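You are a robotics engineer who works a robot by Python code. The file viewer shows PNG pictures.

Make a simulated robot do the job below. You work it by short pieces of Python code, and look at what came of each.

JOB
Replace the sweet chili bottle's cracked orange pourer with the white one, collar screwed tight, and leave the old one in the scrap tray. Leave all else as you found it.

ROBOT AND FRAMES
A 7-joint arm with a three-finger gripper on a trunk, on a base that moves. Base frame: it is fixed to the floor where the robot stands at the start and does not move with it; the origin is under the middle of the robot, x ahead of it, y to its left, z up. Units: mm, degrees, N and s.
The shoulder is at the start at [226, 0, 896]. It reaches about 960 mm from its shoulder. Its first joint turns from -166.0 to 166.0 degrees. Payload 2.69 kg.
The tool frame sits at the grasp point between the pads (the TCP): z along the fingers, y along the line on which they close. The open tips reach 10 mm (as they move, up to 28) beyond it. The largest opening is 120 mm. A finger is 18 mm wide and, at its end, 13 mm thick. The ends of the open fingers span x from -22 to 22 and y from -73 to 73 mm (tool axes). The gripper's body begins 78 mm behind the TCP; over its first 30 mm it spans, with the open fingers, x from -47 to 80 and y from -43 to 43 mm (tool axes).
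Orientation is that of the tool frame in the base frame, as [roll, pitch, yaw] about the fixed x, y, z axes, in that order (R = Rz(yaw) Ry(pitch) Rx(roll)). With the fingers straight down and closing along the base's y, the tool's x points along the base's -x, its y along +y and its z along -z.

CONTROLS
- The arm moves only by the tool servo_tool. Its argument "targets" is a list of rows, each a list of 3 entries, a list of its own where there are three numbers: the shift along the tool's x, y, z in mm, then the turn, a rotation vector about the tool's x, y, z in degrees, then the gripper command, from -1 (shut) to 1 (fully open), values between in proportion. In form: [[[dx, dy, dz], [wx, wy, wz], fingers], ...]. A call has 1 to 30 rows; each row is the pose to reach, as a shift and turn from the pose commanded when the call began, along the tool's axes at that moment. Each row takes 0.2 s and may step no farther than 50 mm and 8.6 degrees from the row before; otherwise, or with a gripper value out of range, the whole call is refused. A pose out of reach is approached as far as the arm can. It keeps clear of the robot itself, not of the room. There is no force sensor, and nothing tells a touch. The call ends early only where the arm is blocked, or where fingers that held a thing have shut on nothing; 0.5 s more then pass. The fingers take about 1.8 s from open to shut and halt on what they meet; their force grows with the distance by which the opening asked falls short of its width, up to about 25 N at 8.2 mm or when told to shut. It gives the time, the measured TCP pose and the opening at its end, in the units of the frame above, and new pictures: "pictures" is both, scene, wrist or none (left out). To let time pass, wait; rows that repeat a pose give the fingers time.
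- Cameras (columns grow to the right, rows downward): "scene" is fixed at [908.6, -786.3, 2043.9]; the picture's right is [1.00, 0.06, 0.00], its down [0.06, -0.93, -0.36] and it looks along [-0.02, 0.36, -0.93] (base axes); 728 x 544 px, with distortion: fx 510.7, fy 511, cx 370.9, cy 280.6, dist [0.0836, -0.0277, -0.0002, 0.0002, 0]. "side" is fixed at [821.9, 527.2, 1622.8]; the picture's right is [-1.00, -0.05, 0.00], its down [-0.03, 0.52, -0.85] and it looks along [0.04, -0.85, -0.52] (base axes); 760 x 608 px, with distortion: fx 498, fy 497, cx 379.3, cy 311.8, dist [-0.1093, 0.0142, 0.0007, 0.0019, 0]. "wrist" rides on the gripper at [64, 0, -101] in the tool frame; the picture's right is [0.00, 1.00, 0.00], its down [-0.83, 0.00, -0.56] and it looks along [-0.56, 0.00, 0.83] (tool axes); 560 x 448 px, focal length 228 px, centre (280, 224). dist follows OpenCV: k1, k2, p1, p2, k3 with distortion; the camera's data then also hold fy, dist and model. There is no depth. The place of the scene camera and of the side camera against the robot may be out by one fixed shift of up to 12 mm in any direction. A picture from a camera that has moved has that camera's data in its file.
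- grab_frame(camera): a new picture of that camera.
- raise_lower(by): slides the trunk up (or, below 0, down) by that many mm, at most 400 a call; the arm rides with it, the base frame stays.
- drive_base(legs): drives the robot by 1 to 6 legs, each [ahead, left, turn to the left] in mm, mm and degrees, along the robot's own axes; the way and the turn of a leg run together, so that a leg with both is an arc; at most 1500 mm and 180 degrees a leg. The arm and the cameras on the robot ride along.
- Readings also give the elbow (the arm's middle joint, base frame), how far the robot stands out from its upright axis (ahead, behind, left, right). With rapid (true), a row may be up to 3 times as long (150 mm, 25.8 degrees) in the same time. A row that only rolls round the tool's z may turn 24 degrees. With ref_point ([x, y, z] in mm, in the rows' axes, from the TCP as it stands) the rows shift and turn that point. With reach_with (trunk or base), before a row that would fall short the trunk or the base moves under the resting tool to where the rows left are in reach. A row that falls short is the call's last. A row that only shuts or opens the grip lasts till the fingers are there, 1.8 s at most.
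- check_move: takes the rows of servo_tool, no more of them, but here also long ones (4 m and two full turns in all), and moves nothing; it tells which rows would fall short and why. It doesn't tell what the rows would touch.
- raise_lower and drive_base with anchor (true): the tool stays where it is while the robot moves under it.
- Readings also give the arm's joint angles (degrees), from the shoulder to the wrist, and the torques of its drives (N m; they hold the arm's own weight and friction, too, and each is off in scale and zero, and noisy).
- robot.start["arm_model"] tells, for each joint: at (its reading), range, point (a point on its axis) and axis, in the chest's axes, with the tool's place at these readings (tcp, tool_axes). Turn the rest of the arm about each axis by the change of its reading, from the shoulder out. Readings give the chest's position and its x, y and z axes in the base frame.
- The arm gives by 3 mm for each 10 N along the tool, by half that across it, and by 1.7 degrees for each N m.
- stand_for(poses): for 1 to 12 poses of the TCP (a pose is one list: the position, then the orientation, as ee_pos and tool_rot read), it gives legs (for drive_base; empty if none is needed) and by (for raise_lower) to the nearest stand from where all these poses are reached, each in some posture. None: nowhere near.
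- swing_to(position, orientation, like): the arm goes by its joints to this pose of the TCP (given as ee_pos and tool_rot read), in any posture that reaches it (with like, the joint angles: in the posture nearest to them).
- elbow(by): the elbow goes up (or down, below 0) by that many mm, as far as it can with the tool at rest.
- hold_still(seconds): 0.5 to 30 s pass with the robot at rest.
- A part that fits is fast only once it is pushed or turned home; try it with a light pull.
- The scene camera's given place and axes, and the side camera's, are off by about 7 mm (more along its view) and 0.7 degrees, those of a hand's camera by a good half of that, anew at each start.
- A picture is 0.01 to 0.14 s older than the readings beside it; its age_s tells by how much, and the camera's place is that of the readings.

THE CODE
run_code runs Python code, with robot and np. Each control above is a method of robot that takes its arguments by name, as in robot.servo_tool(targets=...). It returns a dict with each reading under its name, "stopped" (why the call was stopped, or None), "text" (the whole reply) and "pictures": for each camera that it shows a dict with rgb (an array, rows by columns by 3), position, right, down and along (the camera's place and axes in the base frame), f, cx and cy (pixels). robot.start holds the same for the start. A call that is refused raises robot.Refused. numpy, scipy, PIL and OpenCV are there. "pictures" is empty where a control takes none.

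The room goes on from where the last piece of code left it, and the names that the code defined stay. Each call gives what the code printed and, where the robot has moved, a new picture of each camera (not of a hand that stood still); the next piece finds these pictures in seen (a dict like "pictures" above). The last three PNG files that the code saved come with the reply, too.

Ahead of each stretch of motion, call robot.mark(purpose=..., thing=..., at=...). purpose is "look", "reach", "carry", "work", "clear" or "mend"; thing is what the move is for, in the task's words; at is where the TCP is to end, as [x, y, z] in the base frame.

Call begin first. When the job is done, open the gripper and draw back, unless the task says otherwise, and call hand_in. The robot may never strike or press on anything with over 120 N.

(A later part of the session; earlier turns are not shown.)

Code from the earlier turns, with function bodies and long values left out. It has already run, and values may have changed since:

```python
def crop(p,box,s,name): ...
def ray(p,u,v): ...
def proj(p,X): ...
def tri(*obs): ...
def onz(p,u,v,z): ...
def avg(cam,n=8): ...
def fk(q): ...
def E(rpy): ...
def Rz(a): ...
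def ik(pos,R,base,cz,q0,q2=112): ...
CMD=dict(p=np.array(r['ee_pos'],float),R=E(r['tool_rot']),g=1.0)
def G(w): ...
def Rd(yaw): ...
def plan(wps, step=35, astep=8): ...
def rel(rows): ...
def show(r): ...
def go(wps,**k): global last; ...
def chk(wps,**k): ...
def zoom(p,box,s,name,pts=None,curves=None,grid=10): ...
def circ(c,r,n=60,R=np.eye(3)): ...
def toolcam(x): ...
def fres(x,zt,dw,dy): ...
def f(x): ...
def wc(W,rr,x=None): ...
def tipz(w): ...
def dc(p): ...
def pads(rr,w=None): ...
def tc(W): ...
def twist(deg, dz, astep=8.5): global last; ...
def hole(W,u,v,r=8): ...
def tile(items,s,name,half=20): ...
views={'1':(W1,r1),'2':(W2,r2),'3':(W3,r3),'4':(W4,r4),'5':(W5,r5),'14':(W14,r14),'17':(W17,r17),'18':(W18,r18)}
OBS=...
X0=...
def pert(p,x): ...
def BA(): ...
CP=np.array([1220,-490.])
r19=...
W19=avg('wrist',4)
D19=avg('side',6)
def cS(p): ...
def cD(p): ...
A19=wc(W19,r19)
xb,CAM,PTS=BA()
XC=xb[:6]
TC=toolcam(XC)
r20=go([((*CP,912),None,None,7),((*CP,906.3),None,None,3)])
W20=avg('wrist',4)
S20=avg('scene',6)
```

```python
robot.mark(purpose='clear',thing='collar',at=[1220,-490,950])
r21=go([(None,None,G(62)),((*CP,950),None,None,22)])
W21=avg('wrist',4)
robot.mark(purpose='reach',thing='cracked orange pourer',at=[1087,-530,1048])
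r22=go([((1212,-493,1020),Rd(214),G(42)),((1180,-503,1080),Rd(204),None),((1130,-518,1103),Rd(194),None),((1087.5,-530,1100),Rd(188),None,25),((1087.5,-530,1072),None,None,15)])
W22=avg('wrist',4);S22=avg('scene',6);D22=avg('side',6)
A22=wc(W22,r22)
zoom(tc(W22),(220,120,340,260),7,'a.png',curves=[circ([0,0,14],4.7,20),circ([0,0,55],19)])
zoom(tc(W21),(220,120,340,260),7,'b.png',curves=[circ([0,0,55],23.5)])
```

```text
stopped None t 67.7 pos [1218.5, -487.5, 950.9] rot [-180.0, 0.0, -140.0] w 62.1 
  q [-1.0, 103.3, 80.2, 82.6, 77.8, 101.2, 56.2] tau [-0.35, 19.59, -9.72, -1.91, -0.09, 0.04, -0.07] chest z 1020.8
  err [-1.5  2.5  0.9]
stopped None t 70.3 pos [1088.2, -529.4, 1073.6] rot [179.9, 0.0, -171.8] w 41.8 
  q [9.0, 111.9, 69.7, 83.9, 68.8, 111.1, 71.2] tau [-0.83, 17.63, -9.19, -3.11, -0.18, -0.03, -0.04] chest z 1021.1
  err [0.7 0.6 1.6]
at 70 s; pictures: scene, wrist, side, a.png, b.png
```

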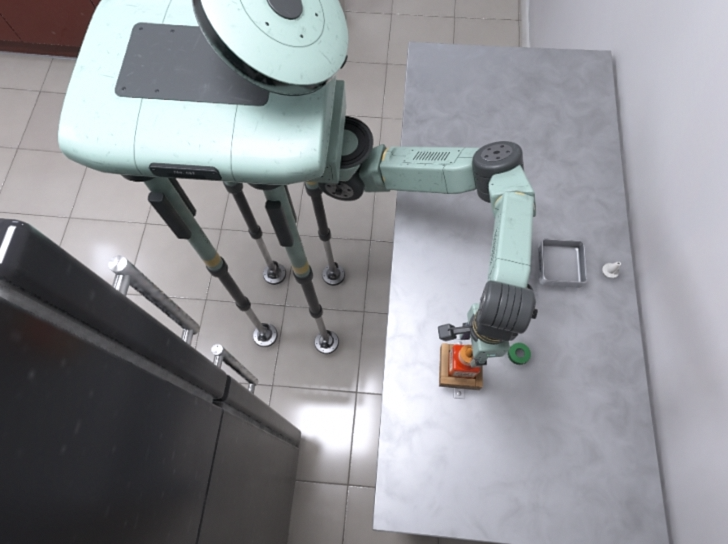

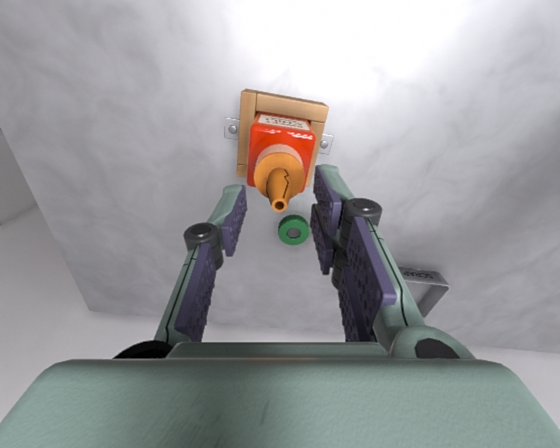

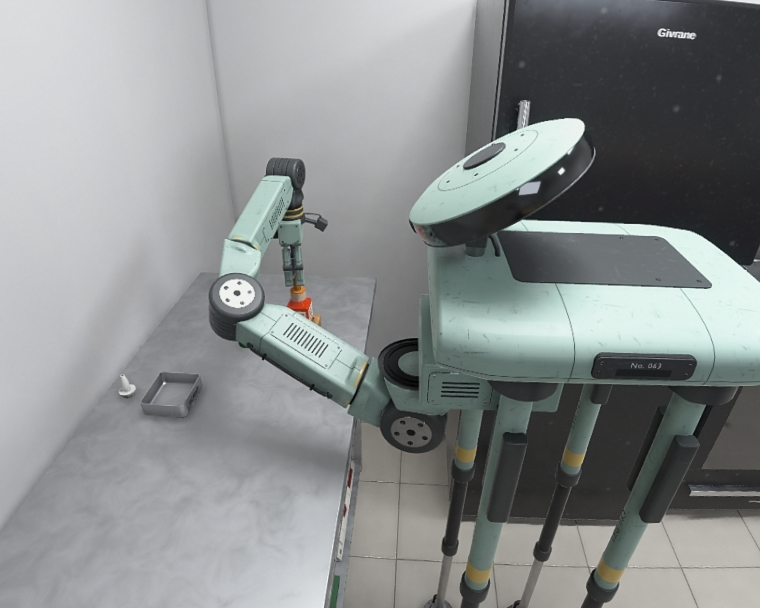

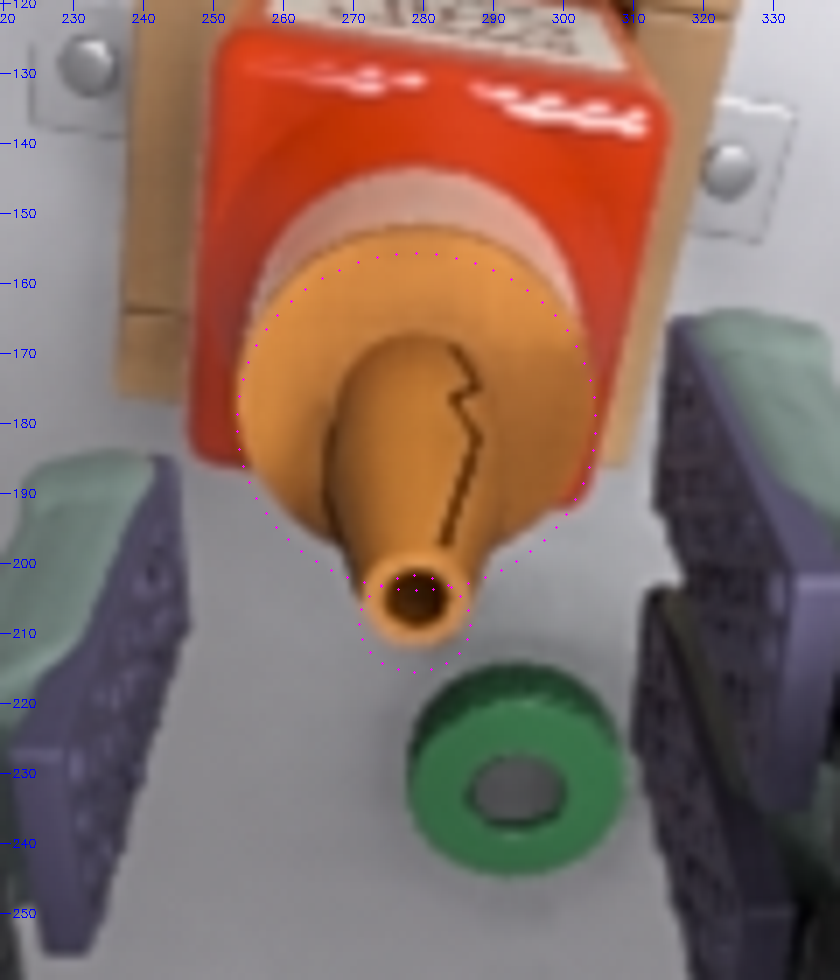

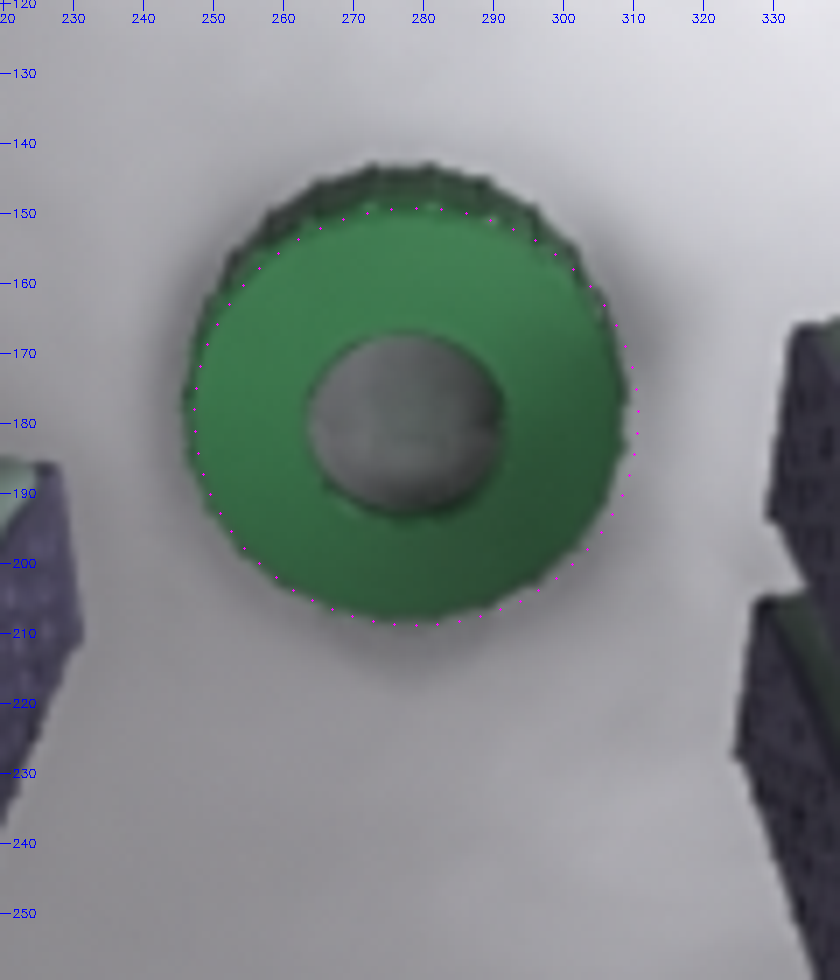

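```python
print(onz(TC,279,205,15),onz(TC,279,152,56),onz(TC,253.3,175,56),onz(TC,304.6,175,56))
off=onz(TC,279,205,15);off[2]=0
PO=(CMD['p']+CMD['R']@off)[:2];print(PO)
r23=go([((*PO,1047.5),None,None,13),(None,None,-1.0)])
W23=avg('wrist',4);S23=avg('scene',6);D23=avg('side',6)
zoom(tc(W23),(220,120,340,280),6,'a.png',curves=[circ([0,0,-10],4.7,20),circ([0,0,31],19)])
zoom(cD(D23),(265,255,330,325),12,'b.png',pts=pads(r23))
```

```text
[ 2.   0.1 15. ] [21.3 -0.  56. ] [  4.5 -18.9  56. ] [ 4.6 18.8 56. ]
[1085.50554655 -530.1793194 ]
stopped None t 72.0 pos [1084.5, -529.1, 1048.6] rot [-180.0, 0.0, -171.8] w 16.5 
  q [8.1, 109.9, 70.8, 87.4, 69.8, 108.9, 69.7] tau [-0.15, 17.1, -8.96, -3.01, -0.09, 0.16, 0.02] chest z 1021.1
  err [-1.   1.1  1.1]
at 72 s; pictures: scene, wrist, side, a.png, b.png
```

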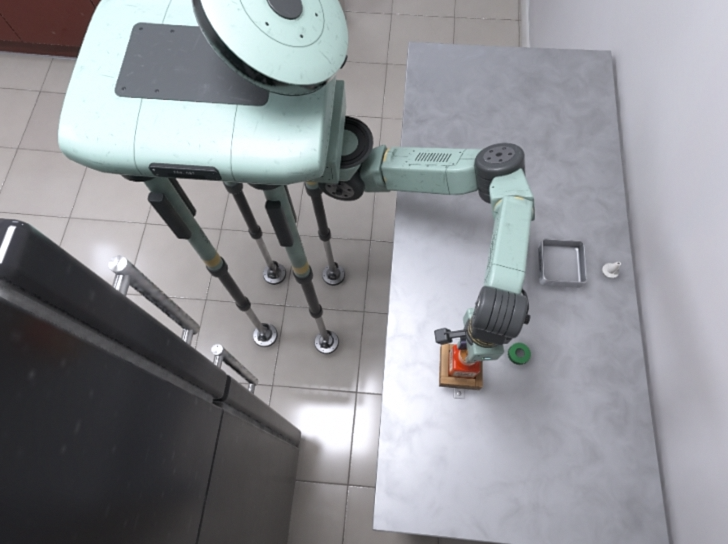

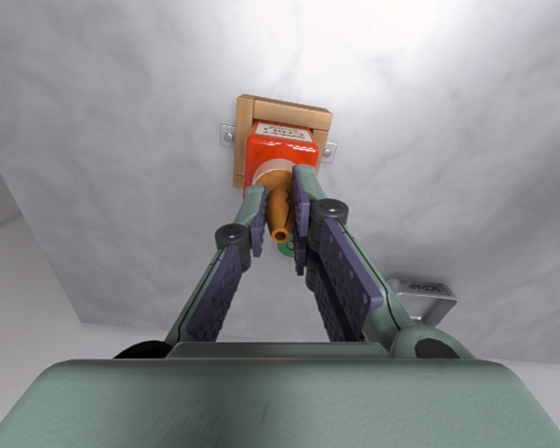

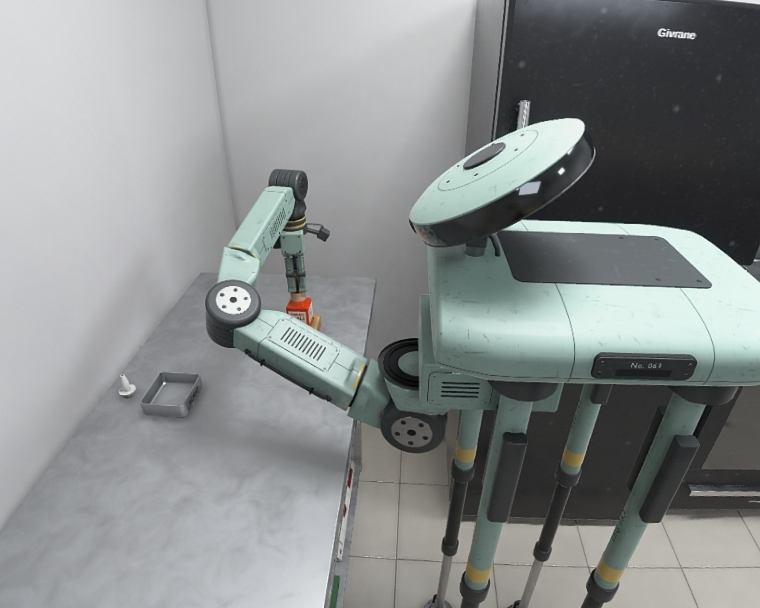

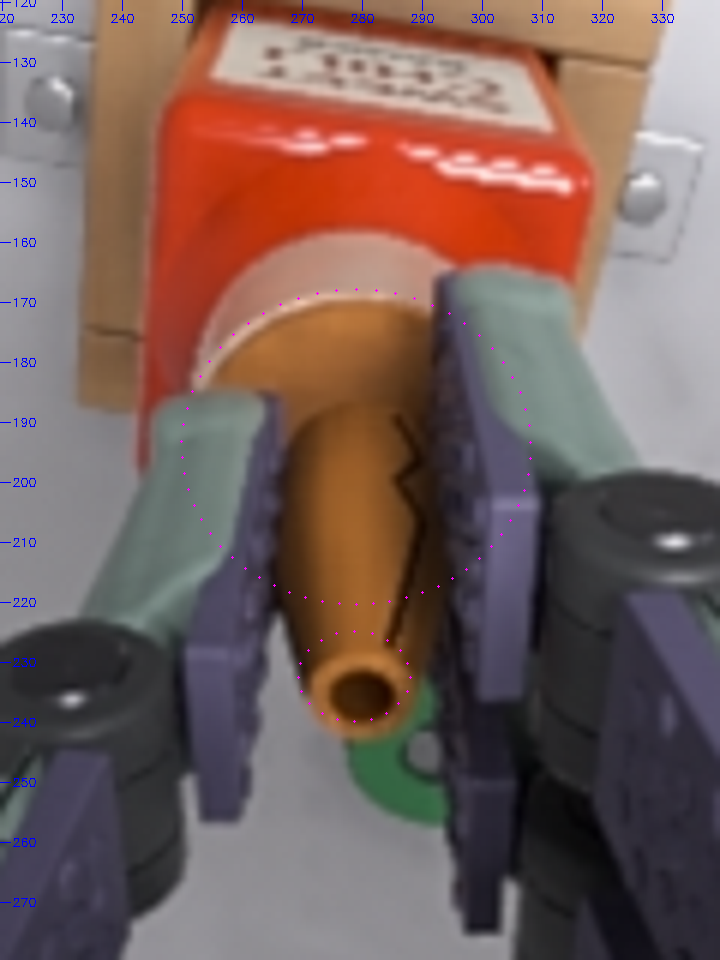

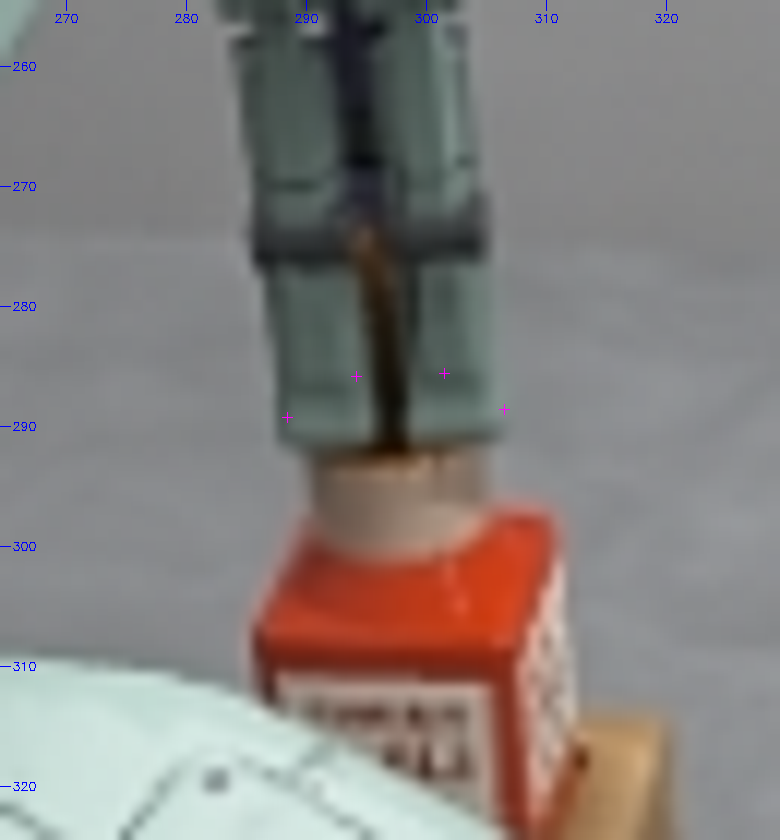

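```python
Sx,Dx=CAM['S'],CAM['D']
TR=[]
for n,(a,b) in {'tray -x+y':((165,130),(705,465)),'tray +x+y':((530,148),(318,437)),'tray +x-y':((555,520),(512,152)),'tray-x-y':((168,495),(850,175))}.items():
    TR.append(tri((Sx,525+a[0]/9-.5,225+a[1]/9-.5),(Dx,105+b[0]/9-.5,355+b[1]/9-.5))[0])
TR=np.array(TR);print(TR,TR.mean(0))
robot.mark(purpose='carry',thing='cracked orange pourer (to the scrap tray)',at=[*TR.mean(0)[:2].round().tolist(),926])
r24=go([((*PO,1062),None,None,7.5),((*PO,1088),None,None,13)])
W24=avg('wrist',4);S24=avg('scene',6);D24=avg('side',6)
zoom(tc(W24),(220,100,340,280),5,'a.png')
zoom(cD(D24),(265,245,330,315),12,'b.png',pts=pads(r24))
```

```text
[[1275.5 -208.5  910. ]
 [1370.3 -207.7  911.5]
 [1368.6 -314.5  912.5]
 [1275.1 -313.2  911.2]] [1322.375 -260.975  911.3  ]
stopped None t 73.2 pos [1084.1, -527.3, 1090.4] rot [179.9, -0.1, -171.8] w 16.5 
  q [9.9, 113.4, 69.0, 81.9, 67.9, 112.5, 71.5] tau [-0.84, 17.39, -8.83, -2.76, -0.14, -0.1, -0.07] chest z 1021.1
  err [-1.4  2.9  2.4]
at 73 s; pictures: scene, wrist, side, a.png, b.png
```

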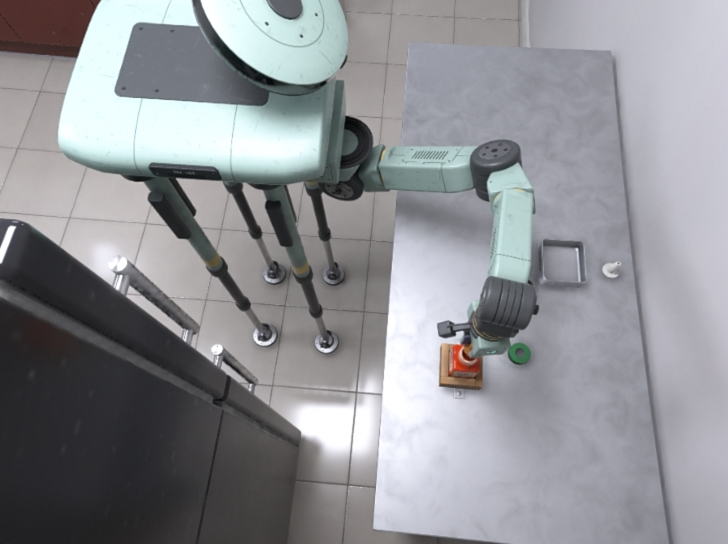

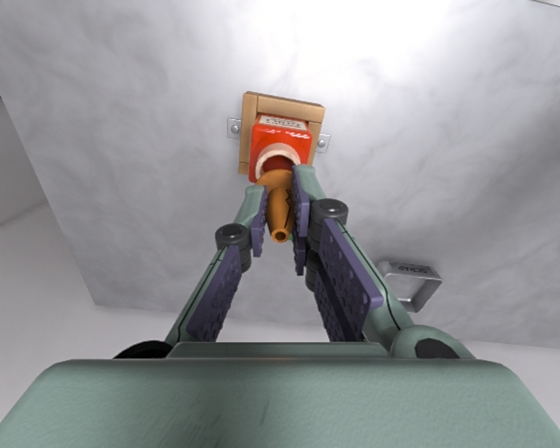

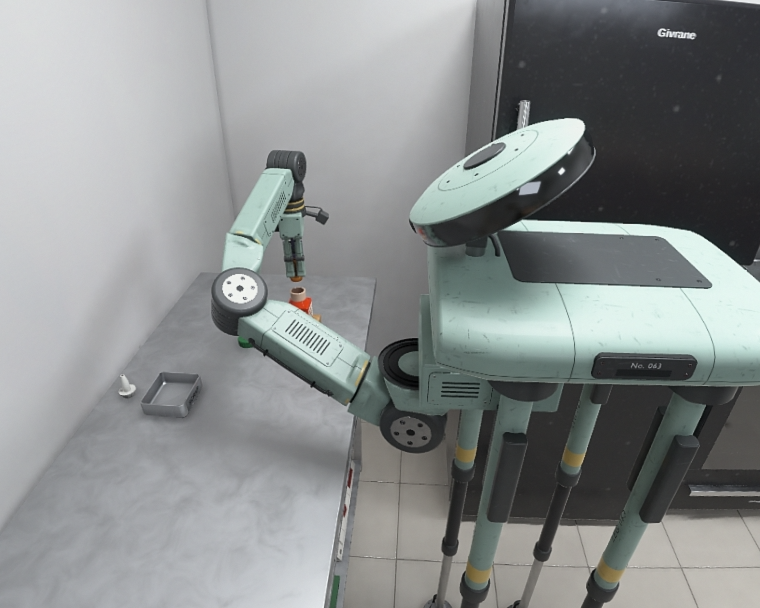

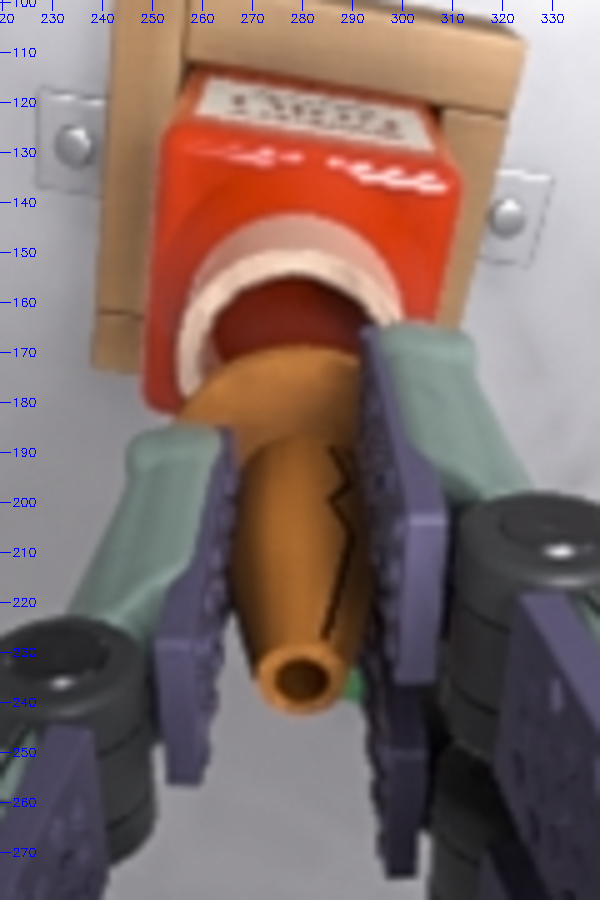

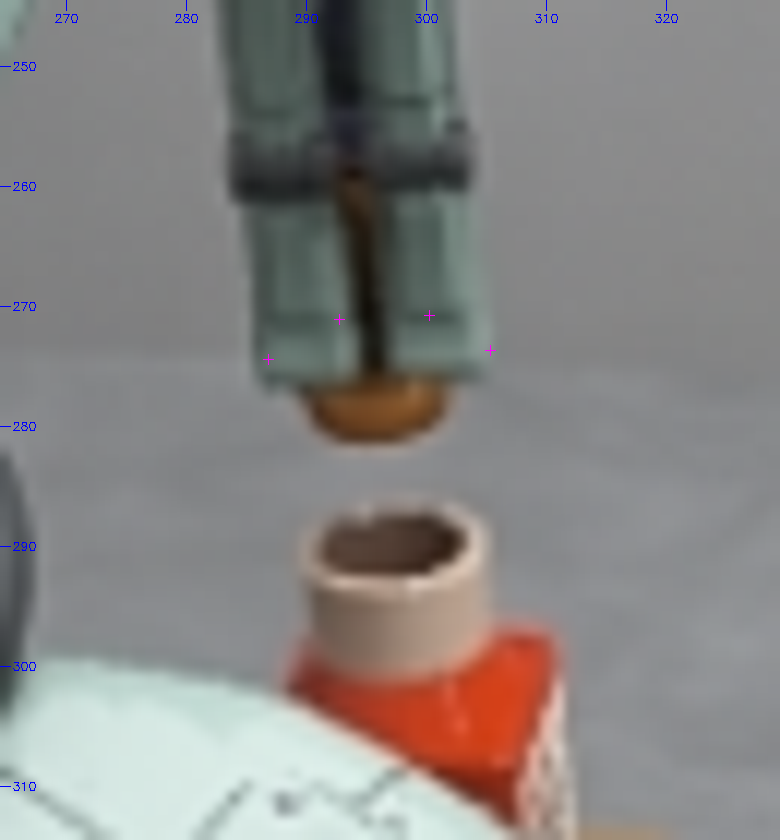

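```python
TP=np.array([1322,-262.])
wp=[((1140,-468,1080),None,None),((1280,-310,1020),None,None,40),((1316,-269,988),None,None),((*TP,965),None,None),((*TP,936),None,None,15)]
chk(wp+[((*TP,925),None,None),((*TP,985),None,None),((1436,-269,985),None,None),((1436,-269,923),None,None)],step=50)
r25=go(wp)
W25=avg('wrist',4);S25=avg('scene',6);D25=avg('side',6);A25=wc(W25,r25)
zoom(A25,(170,70,400,340),4,'a.png',pts=np.vstack([TR,PTS['wt'],PTS['wf']]),grid=20)
zoom(cD(D25),(100,330,220,430),8,'b.png',pts=pads(r25))
```

```text
every row is in reach
stopped None t 76.5 pos [1317.7, -260.9, 937.1] rot [179.9, -0.1, -171.8] w 16.5 
  q [-29.8, 102.6, 80.6, 88.7, 77.4, 99.6, 110.9] tau [-0.95, 18.58, -10.27, -1.89, -0.07, -0.06, -0.03] chest z 1020.4
  err [-4.3  1.1  1.1]
at 76 s; pictures: scene, wrist, side, a.png, b.png
```

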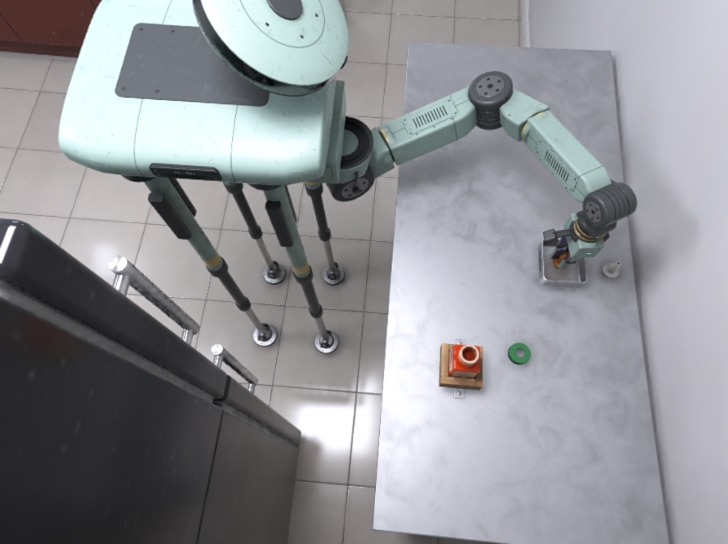

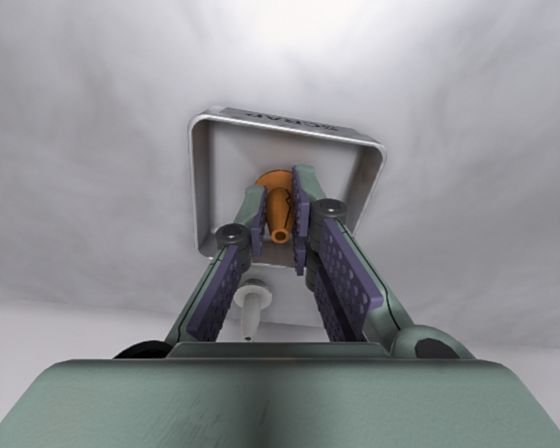

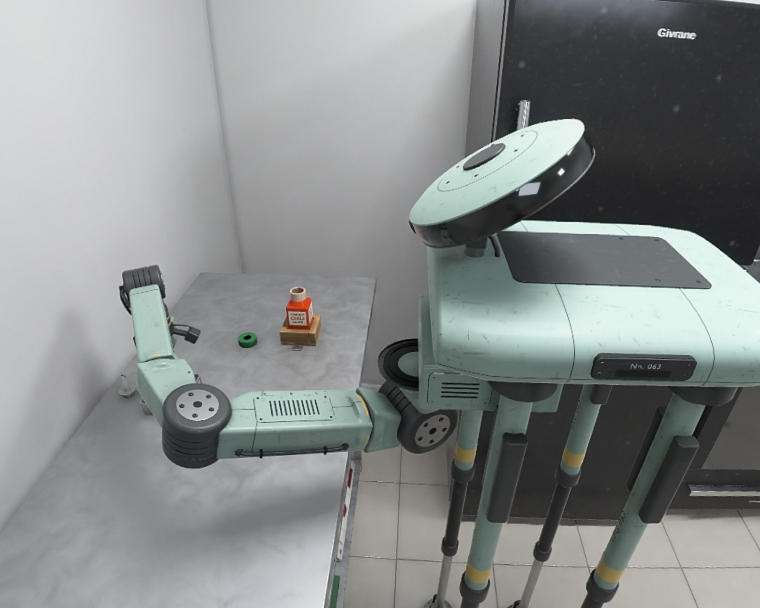

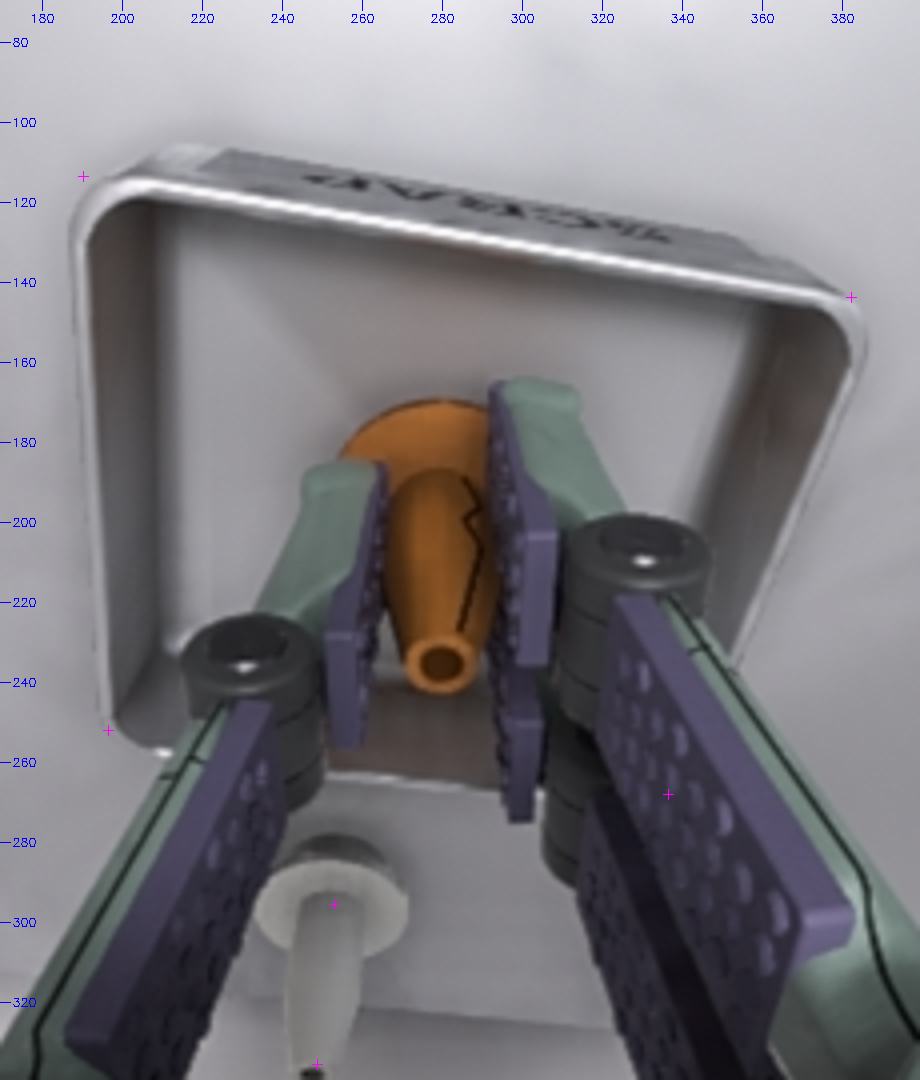

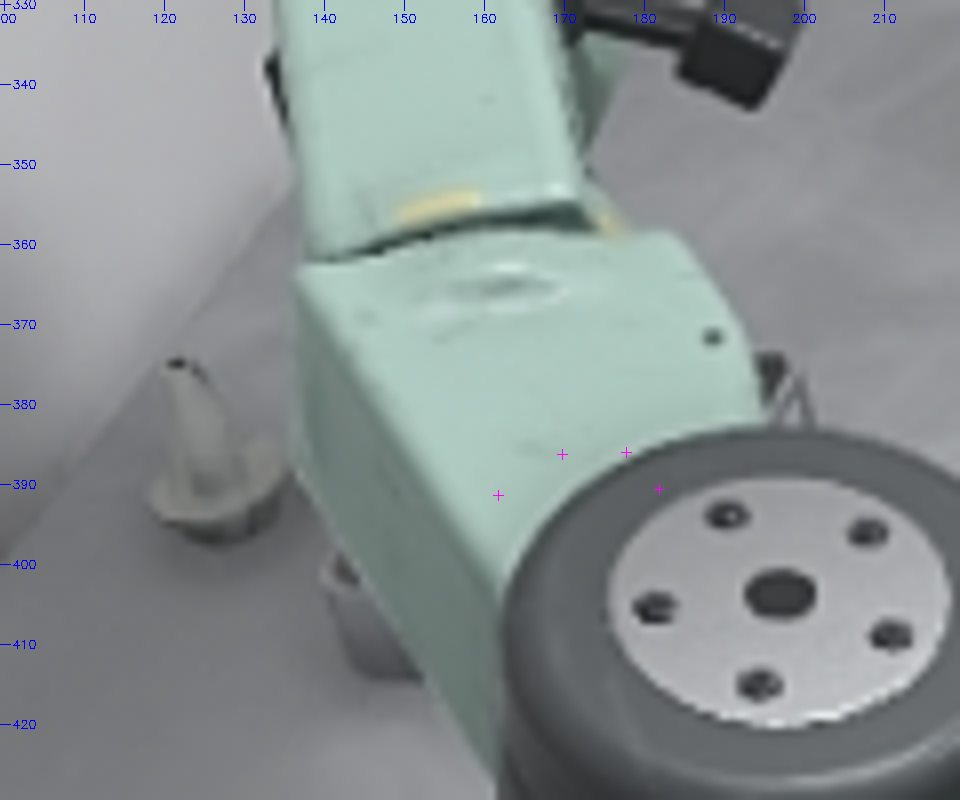

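```python
r26=go([((*TP,928),None,None,8),((*TP,923),None,None,2.5)])
W26=avg('wrist',4);S26=avg('scene',6);A26=wc(W26,r26)
views['25']=(W25,r25);OBS['wt']+=[('25',247.5,337.8)];OBS['wf']+=[('25',252.3,297.5)]
xb,CAM,PTS=BA();Sx,Dx=CAM['S'],CAM['D']
print('wrist outer',onz(Sx,636,203,1172),'table edge',onz(Sx,636,280,880),onz(CAM['25'],290,324.5,880),'skirting',onz(Sx,521,44,0))
zoom(cS(S25),(530,160,660,300),7,'a.png',pts=[np.array(r25['ee_pos'])+[0,0,235],np.array(r25['ee_pos'])+[60,0,235],np.array(r25['ee_pos'])+[60,0,130]])
zoom(A26,(170,70,400,340),3,'b.png',grid=20)
```

```text
stopped None t 77.2 pos [1319.6, -260.1, 925.6] rot [-180.0, 0.1, -171.8] w 16.5 
  q [-29.9, 101.8, 81.2, 89.2, 78.2, 98.7, 110.9] tau [-1.54, 14.83, -6.65, -1.14, 0.07, 0.18, -0.06] chest z 1020.6
  err [-2.4  1.9  2.6]
chi2 61.60721587066567 77 [  2.49   0.59  -1.68   0.13   0.18  -0.11   9.99  23.69   0.03   0.12
   2.62   1.33 -12.17   0.17   0.24   0.75   2.92  -4.27 -16.05   0.22
   0.12   0.43]
sp [1086.5 -472.2  882.9] [0.5 0.5 1.3]
sm [1086.2 -586.5  882.2] [0.5 0.5 2.4]
ot [1086.3 -529.2 1058.4] [0.5 0.6 1. ]
tc [ 915.3 -867.4  874.8] [1.4 2.3 2.7]
wt [1435.5 -269.8  934.8] [1.6 0.8 1.3]
wf [1436.  -269.9  893.8] [1.8 0.9 1.8]
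p1 [1098.2 -462.7  881.6] [0.5 0.5 1.3]
p2 [1075.1 -462.5  882. ] [0.5 0.5 1.3]
wrist outer [1365.7 -255.6 1172. ] table edge [1498.6 -285.8  880. ] [1495.8 -221.6  880. ] skirting [1503.  1353.1    0. ]
at 77 s; pictures: scene, wrist, side, a.png, b.png
```

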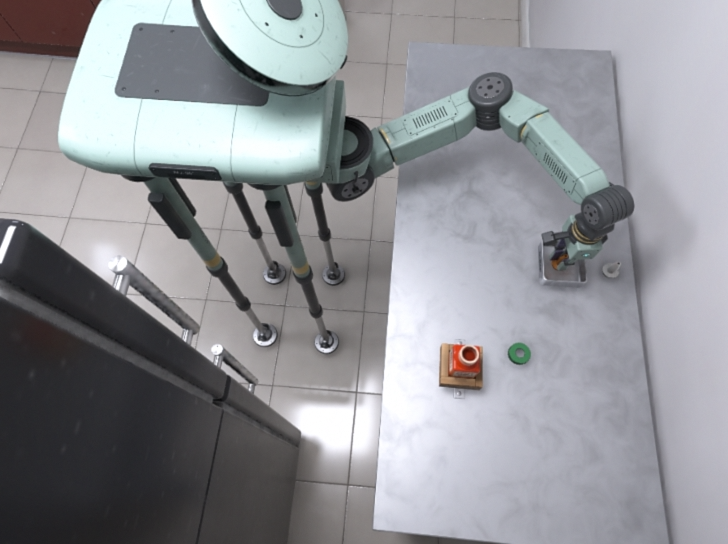

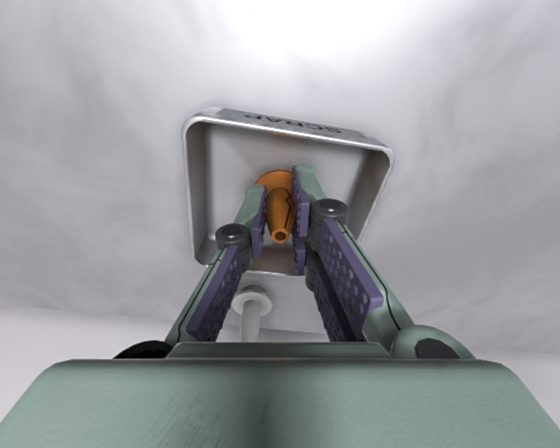

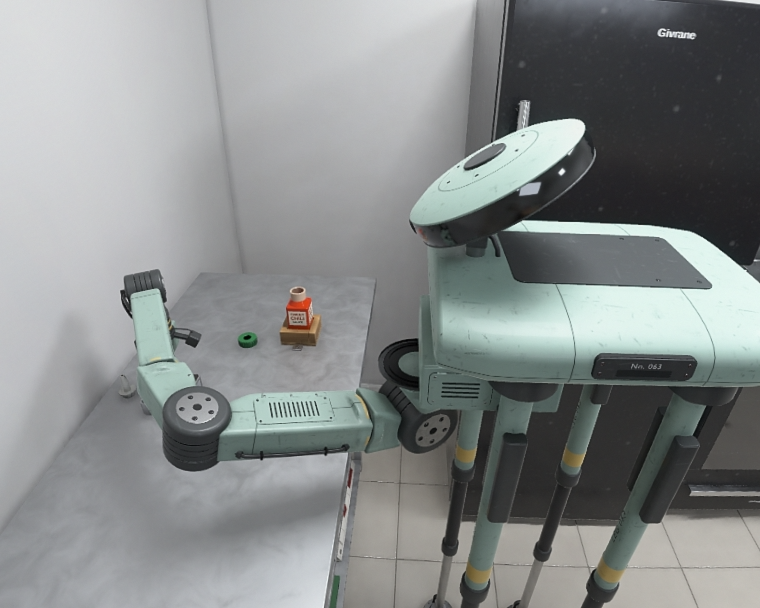

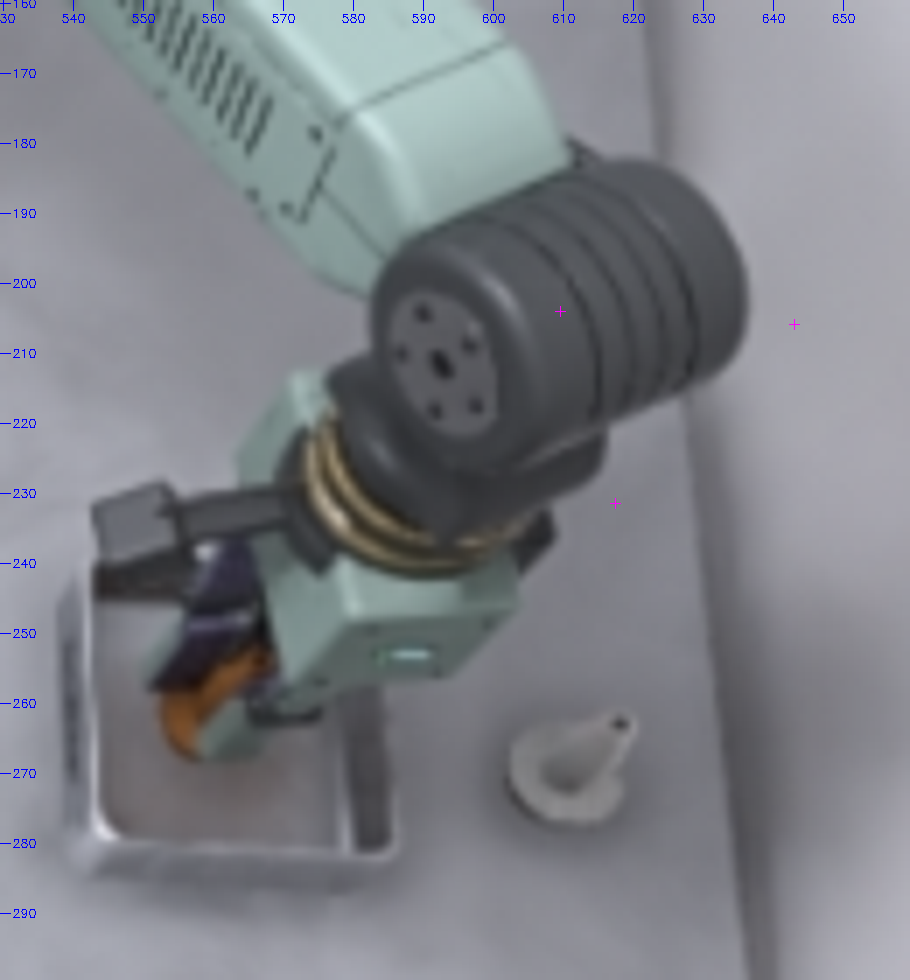

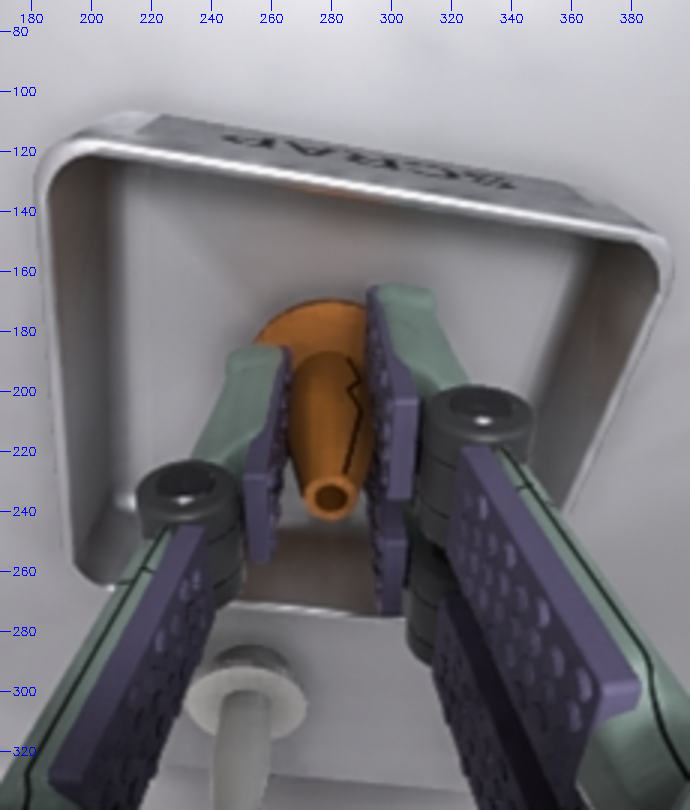

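```python
XC=xb[:6];TC=toolcam(XC)
robot.mark(purpose='clear',thing='cracked orange pourer',at=[1322,-262,978])
go([(None,None,G(40)),((*TP,978),None,None,20)])
robot.mark(purpose='reach',thing='white pourer',at=[1436,-270,925])
r27=go([((1380,-266,984),None,None,30),((1437.5,-271,977),None,None,25),((1437.5,-271,950),None,None,14)])
W27=avg('wrist',4);S27=avg('scene',6);A27=wc(W27,r27)
zoom(tc(W27),(220,120,340,260),7,'a.png',curves=[circ([0,0,16],4.7,20),circ([0,0,57],19)])
```

```text
stopped None t 78.9 pos [1318.8, -260.0, 979.7] rot [-179.9, 0.1, -171.8] w 40.0 
  q [-29.0, 105.9, 77.8, 85.5, 74.8, 102.8, 112.1] tau [0.0, 19.27, -9.57, -2.36, -0.08, 0.06, 0.0] chest z 1020.4
  err [-3.2  2.   1.7]
stopped None t 80.7 pos [1433.9, -269.4, 951.2] rot [-180.0, 0.1, -171.8] w 40.0 
  q [-12.9, 103.4, 85.2, 52.3, 82.2, 101.8, 131.2] tau [-0.93, 24.15, -7.77, -0.96, -0.04, -0.09, -0.05] chest z 1020.4
  err [-3.6  1.6  1.2]
at 81 s; pictures: scene, wrist, side, a.png
```

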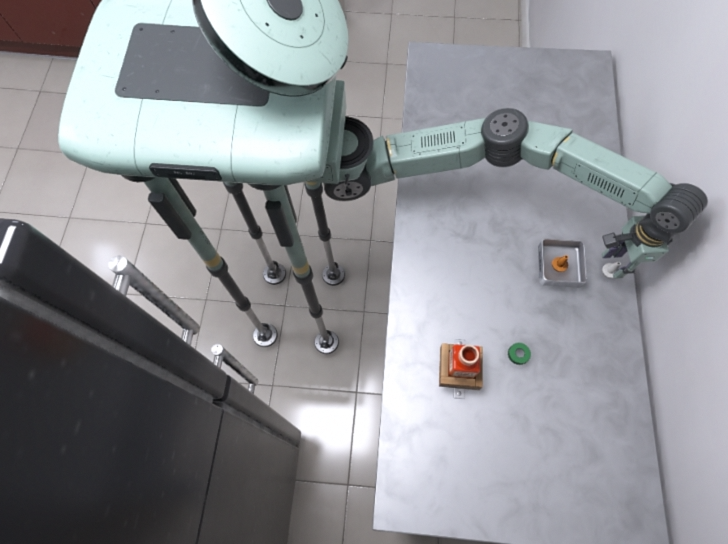

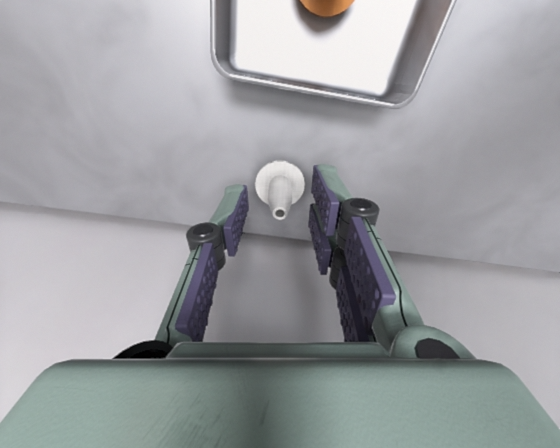

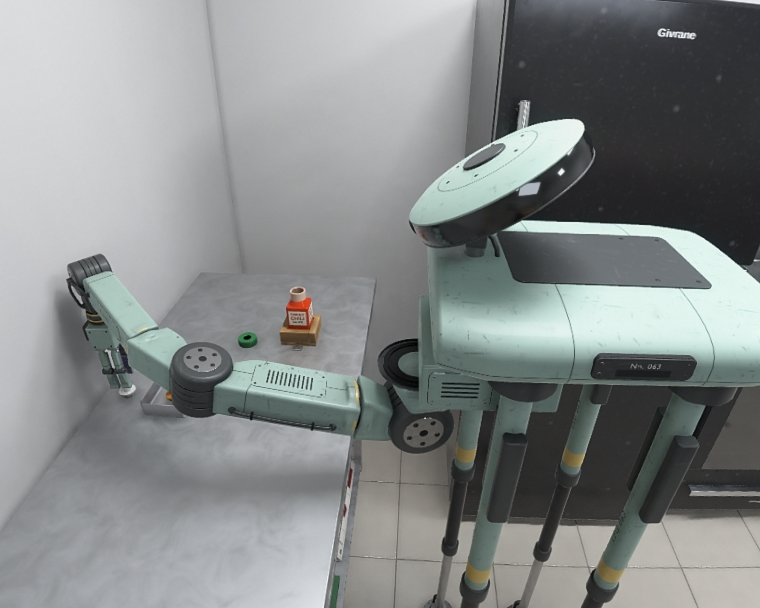

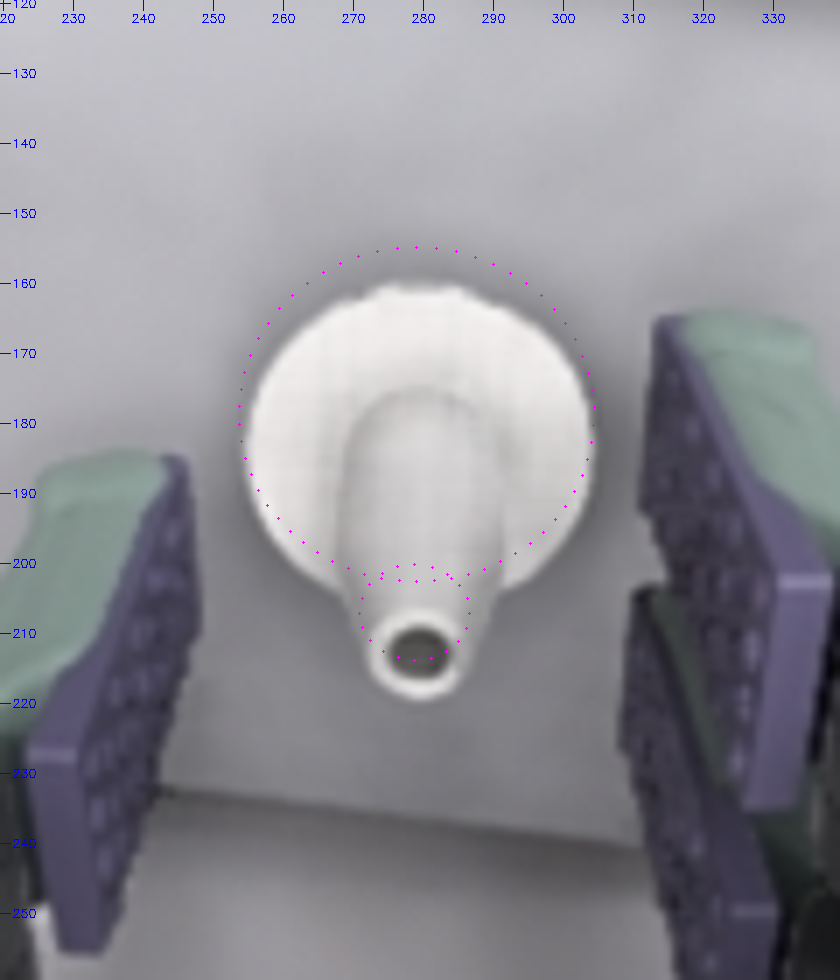

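```python
print(onz(TC,279.4,212.7,16.7),onz(TC,279.3,160,57.7),onz(TC,254.6,184,57.7),onz(TC,304,184,57.7))
off=onz(TC,279.4,212.7,16.7);off[2]=0;off[0]+=0.5
PW=(CMD['p']+CMD['R']@off)[:2];print(PW)
r28=go([((*PW,923.5),None,None,13.5),(None,None,-1.0)])
W28=avg('wrist',4);D28=avg('side',6)
zoom(tc(W28),(220,120,340,280),6,'a.png',curves=[circ([0,0,-10],4.7,20),circ([0,0,31],19)])
zoom(cD(D28),(50,240,170,420),5,'b.png',pts=pads(r28))
```

```text
[-4.3  0.4 16.7] [15.1  0.2 57.7] [ -3.4 -18.6  57.7] [-3.3 19.  57.7]
[1441.20734942 -270.07503499]
stopped None t 82.4 pos [1438.6, -266.9, 922.3] rot [-180.0, 0.1, -171.8] w 15.5 
  q [-13.4, 101.4, 86.2, 53.1, 83.1, 99.7, 131.4] tau [-0.41, 24.02, -7.87, -1.16, -0.03, -0.02, -0.01] chest z 1020.4
  err [-2.6  3.2 -1.2]
at 82 s; pictures: scene, wrist, side, a.png, b.png
```

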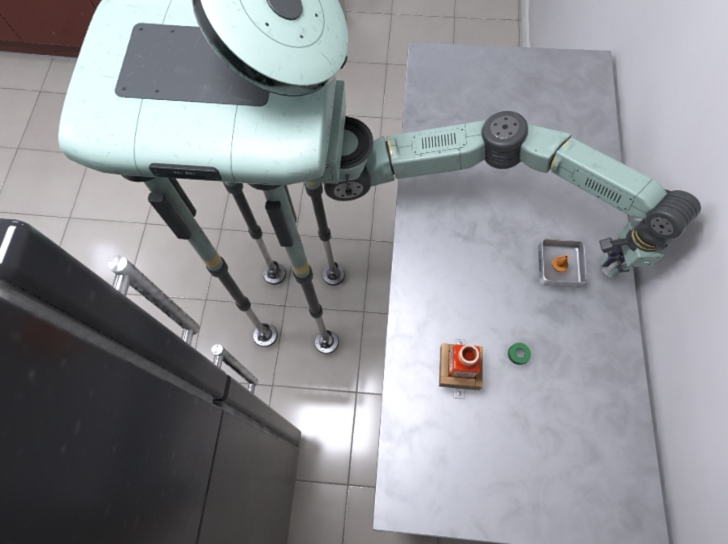

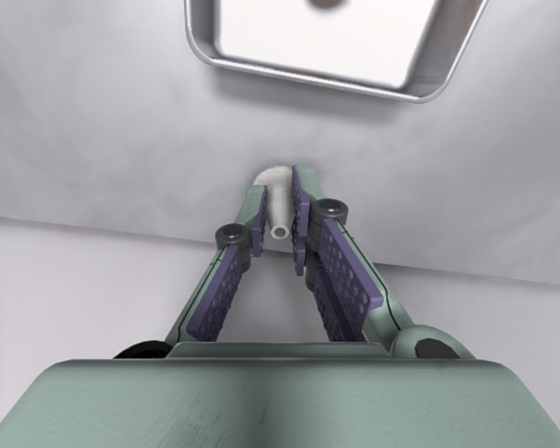

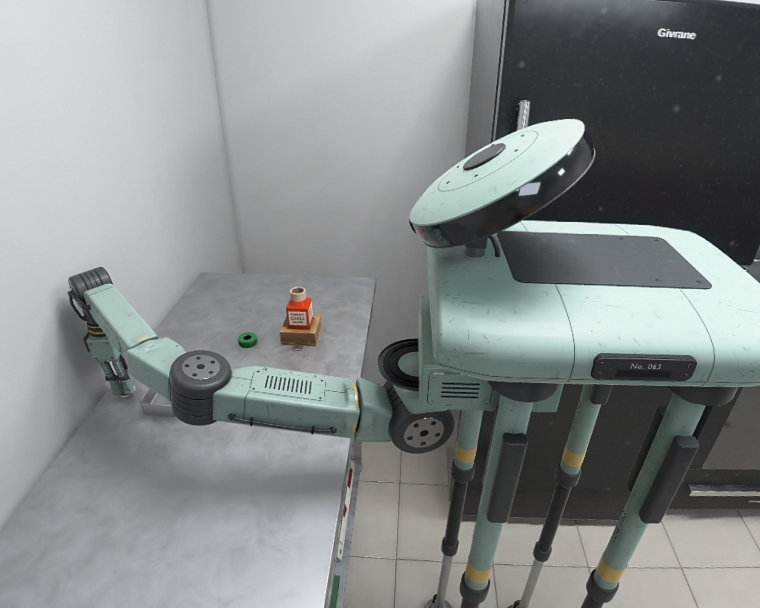

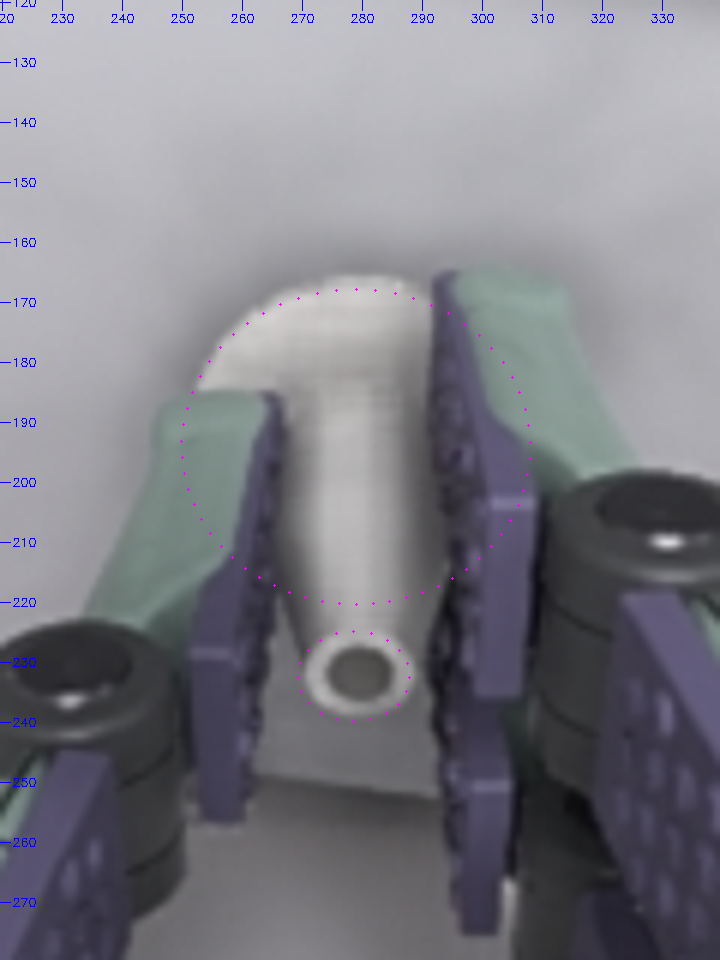

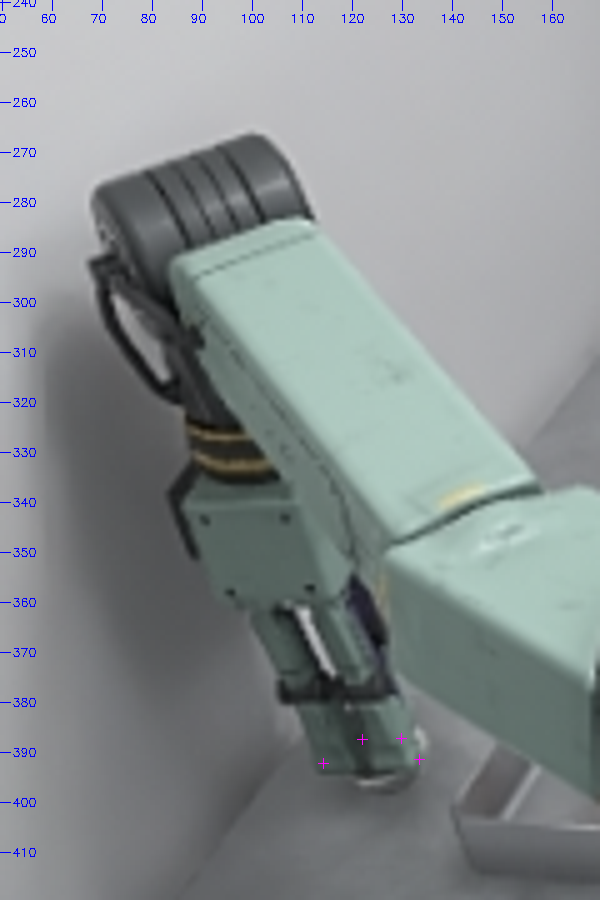

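```python
robot.mark(purpose='carry',thing='white pourer (into the bottle neck)',at=[1085,-530,1047])
r29=go([((PW[0]-2,PW[1],960),None,None,19),((1425,-282,1010),None,None,28),((1350,-337,1060),None,None),((1140,-490,1090),None,None,40),((*PO,1088),None,None,24),((*PO,1072),None,None,8)])
W29=avg('wrist',6);D29=avg('side',6);S29=avg('scene',6)
zoom(tc(W29),(230,110,330,250),7,'a.png',curves=[circ([0,0,-10],4.7,20),circ([0,0,31],19),circ([0,0,57],19)])
zoom(cD(D29),(265,245,330,315),12,'b.png',pts=pads(r29))
```

```text
stopped None t 86.9 pos [1083.0, -529.5, 1071.6] rot [-180.0, 0.1, -171.8] w 15.5 
  q [6.8, 118.5, 76.2, 84.5, 62.0, 104.8, 73.5] tau [-0.86, 15.99, -8.88, -3.52, -0.16, -0.11, -0.09] chest z 1020.4
  err [-2.5  0.7 -0.4]
at 87 s; pictures: scene, wrist, side, a.png, b.png
```

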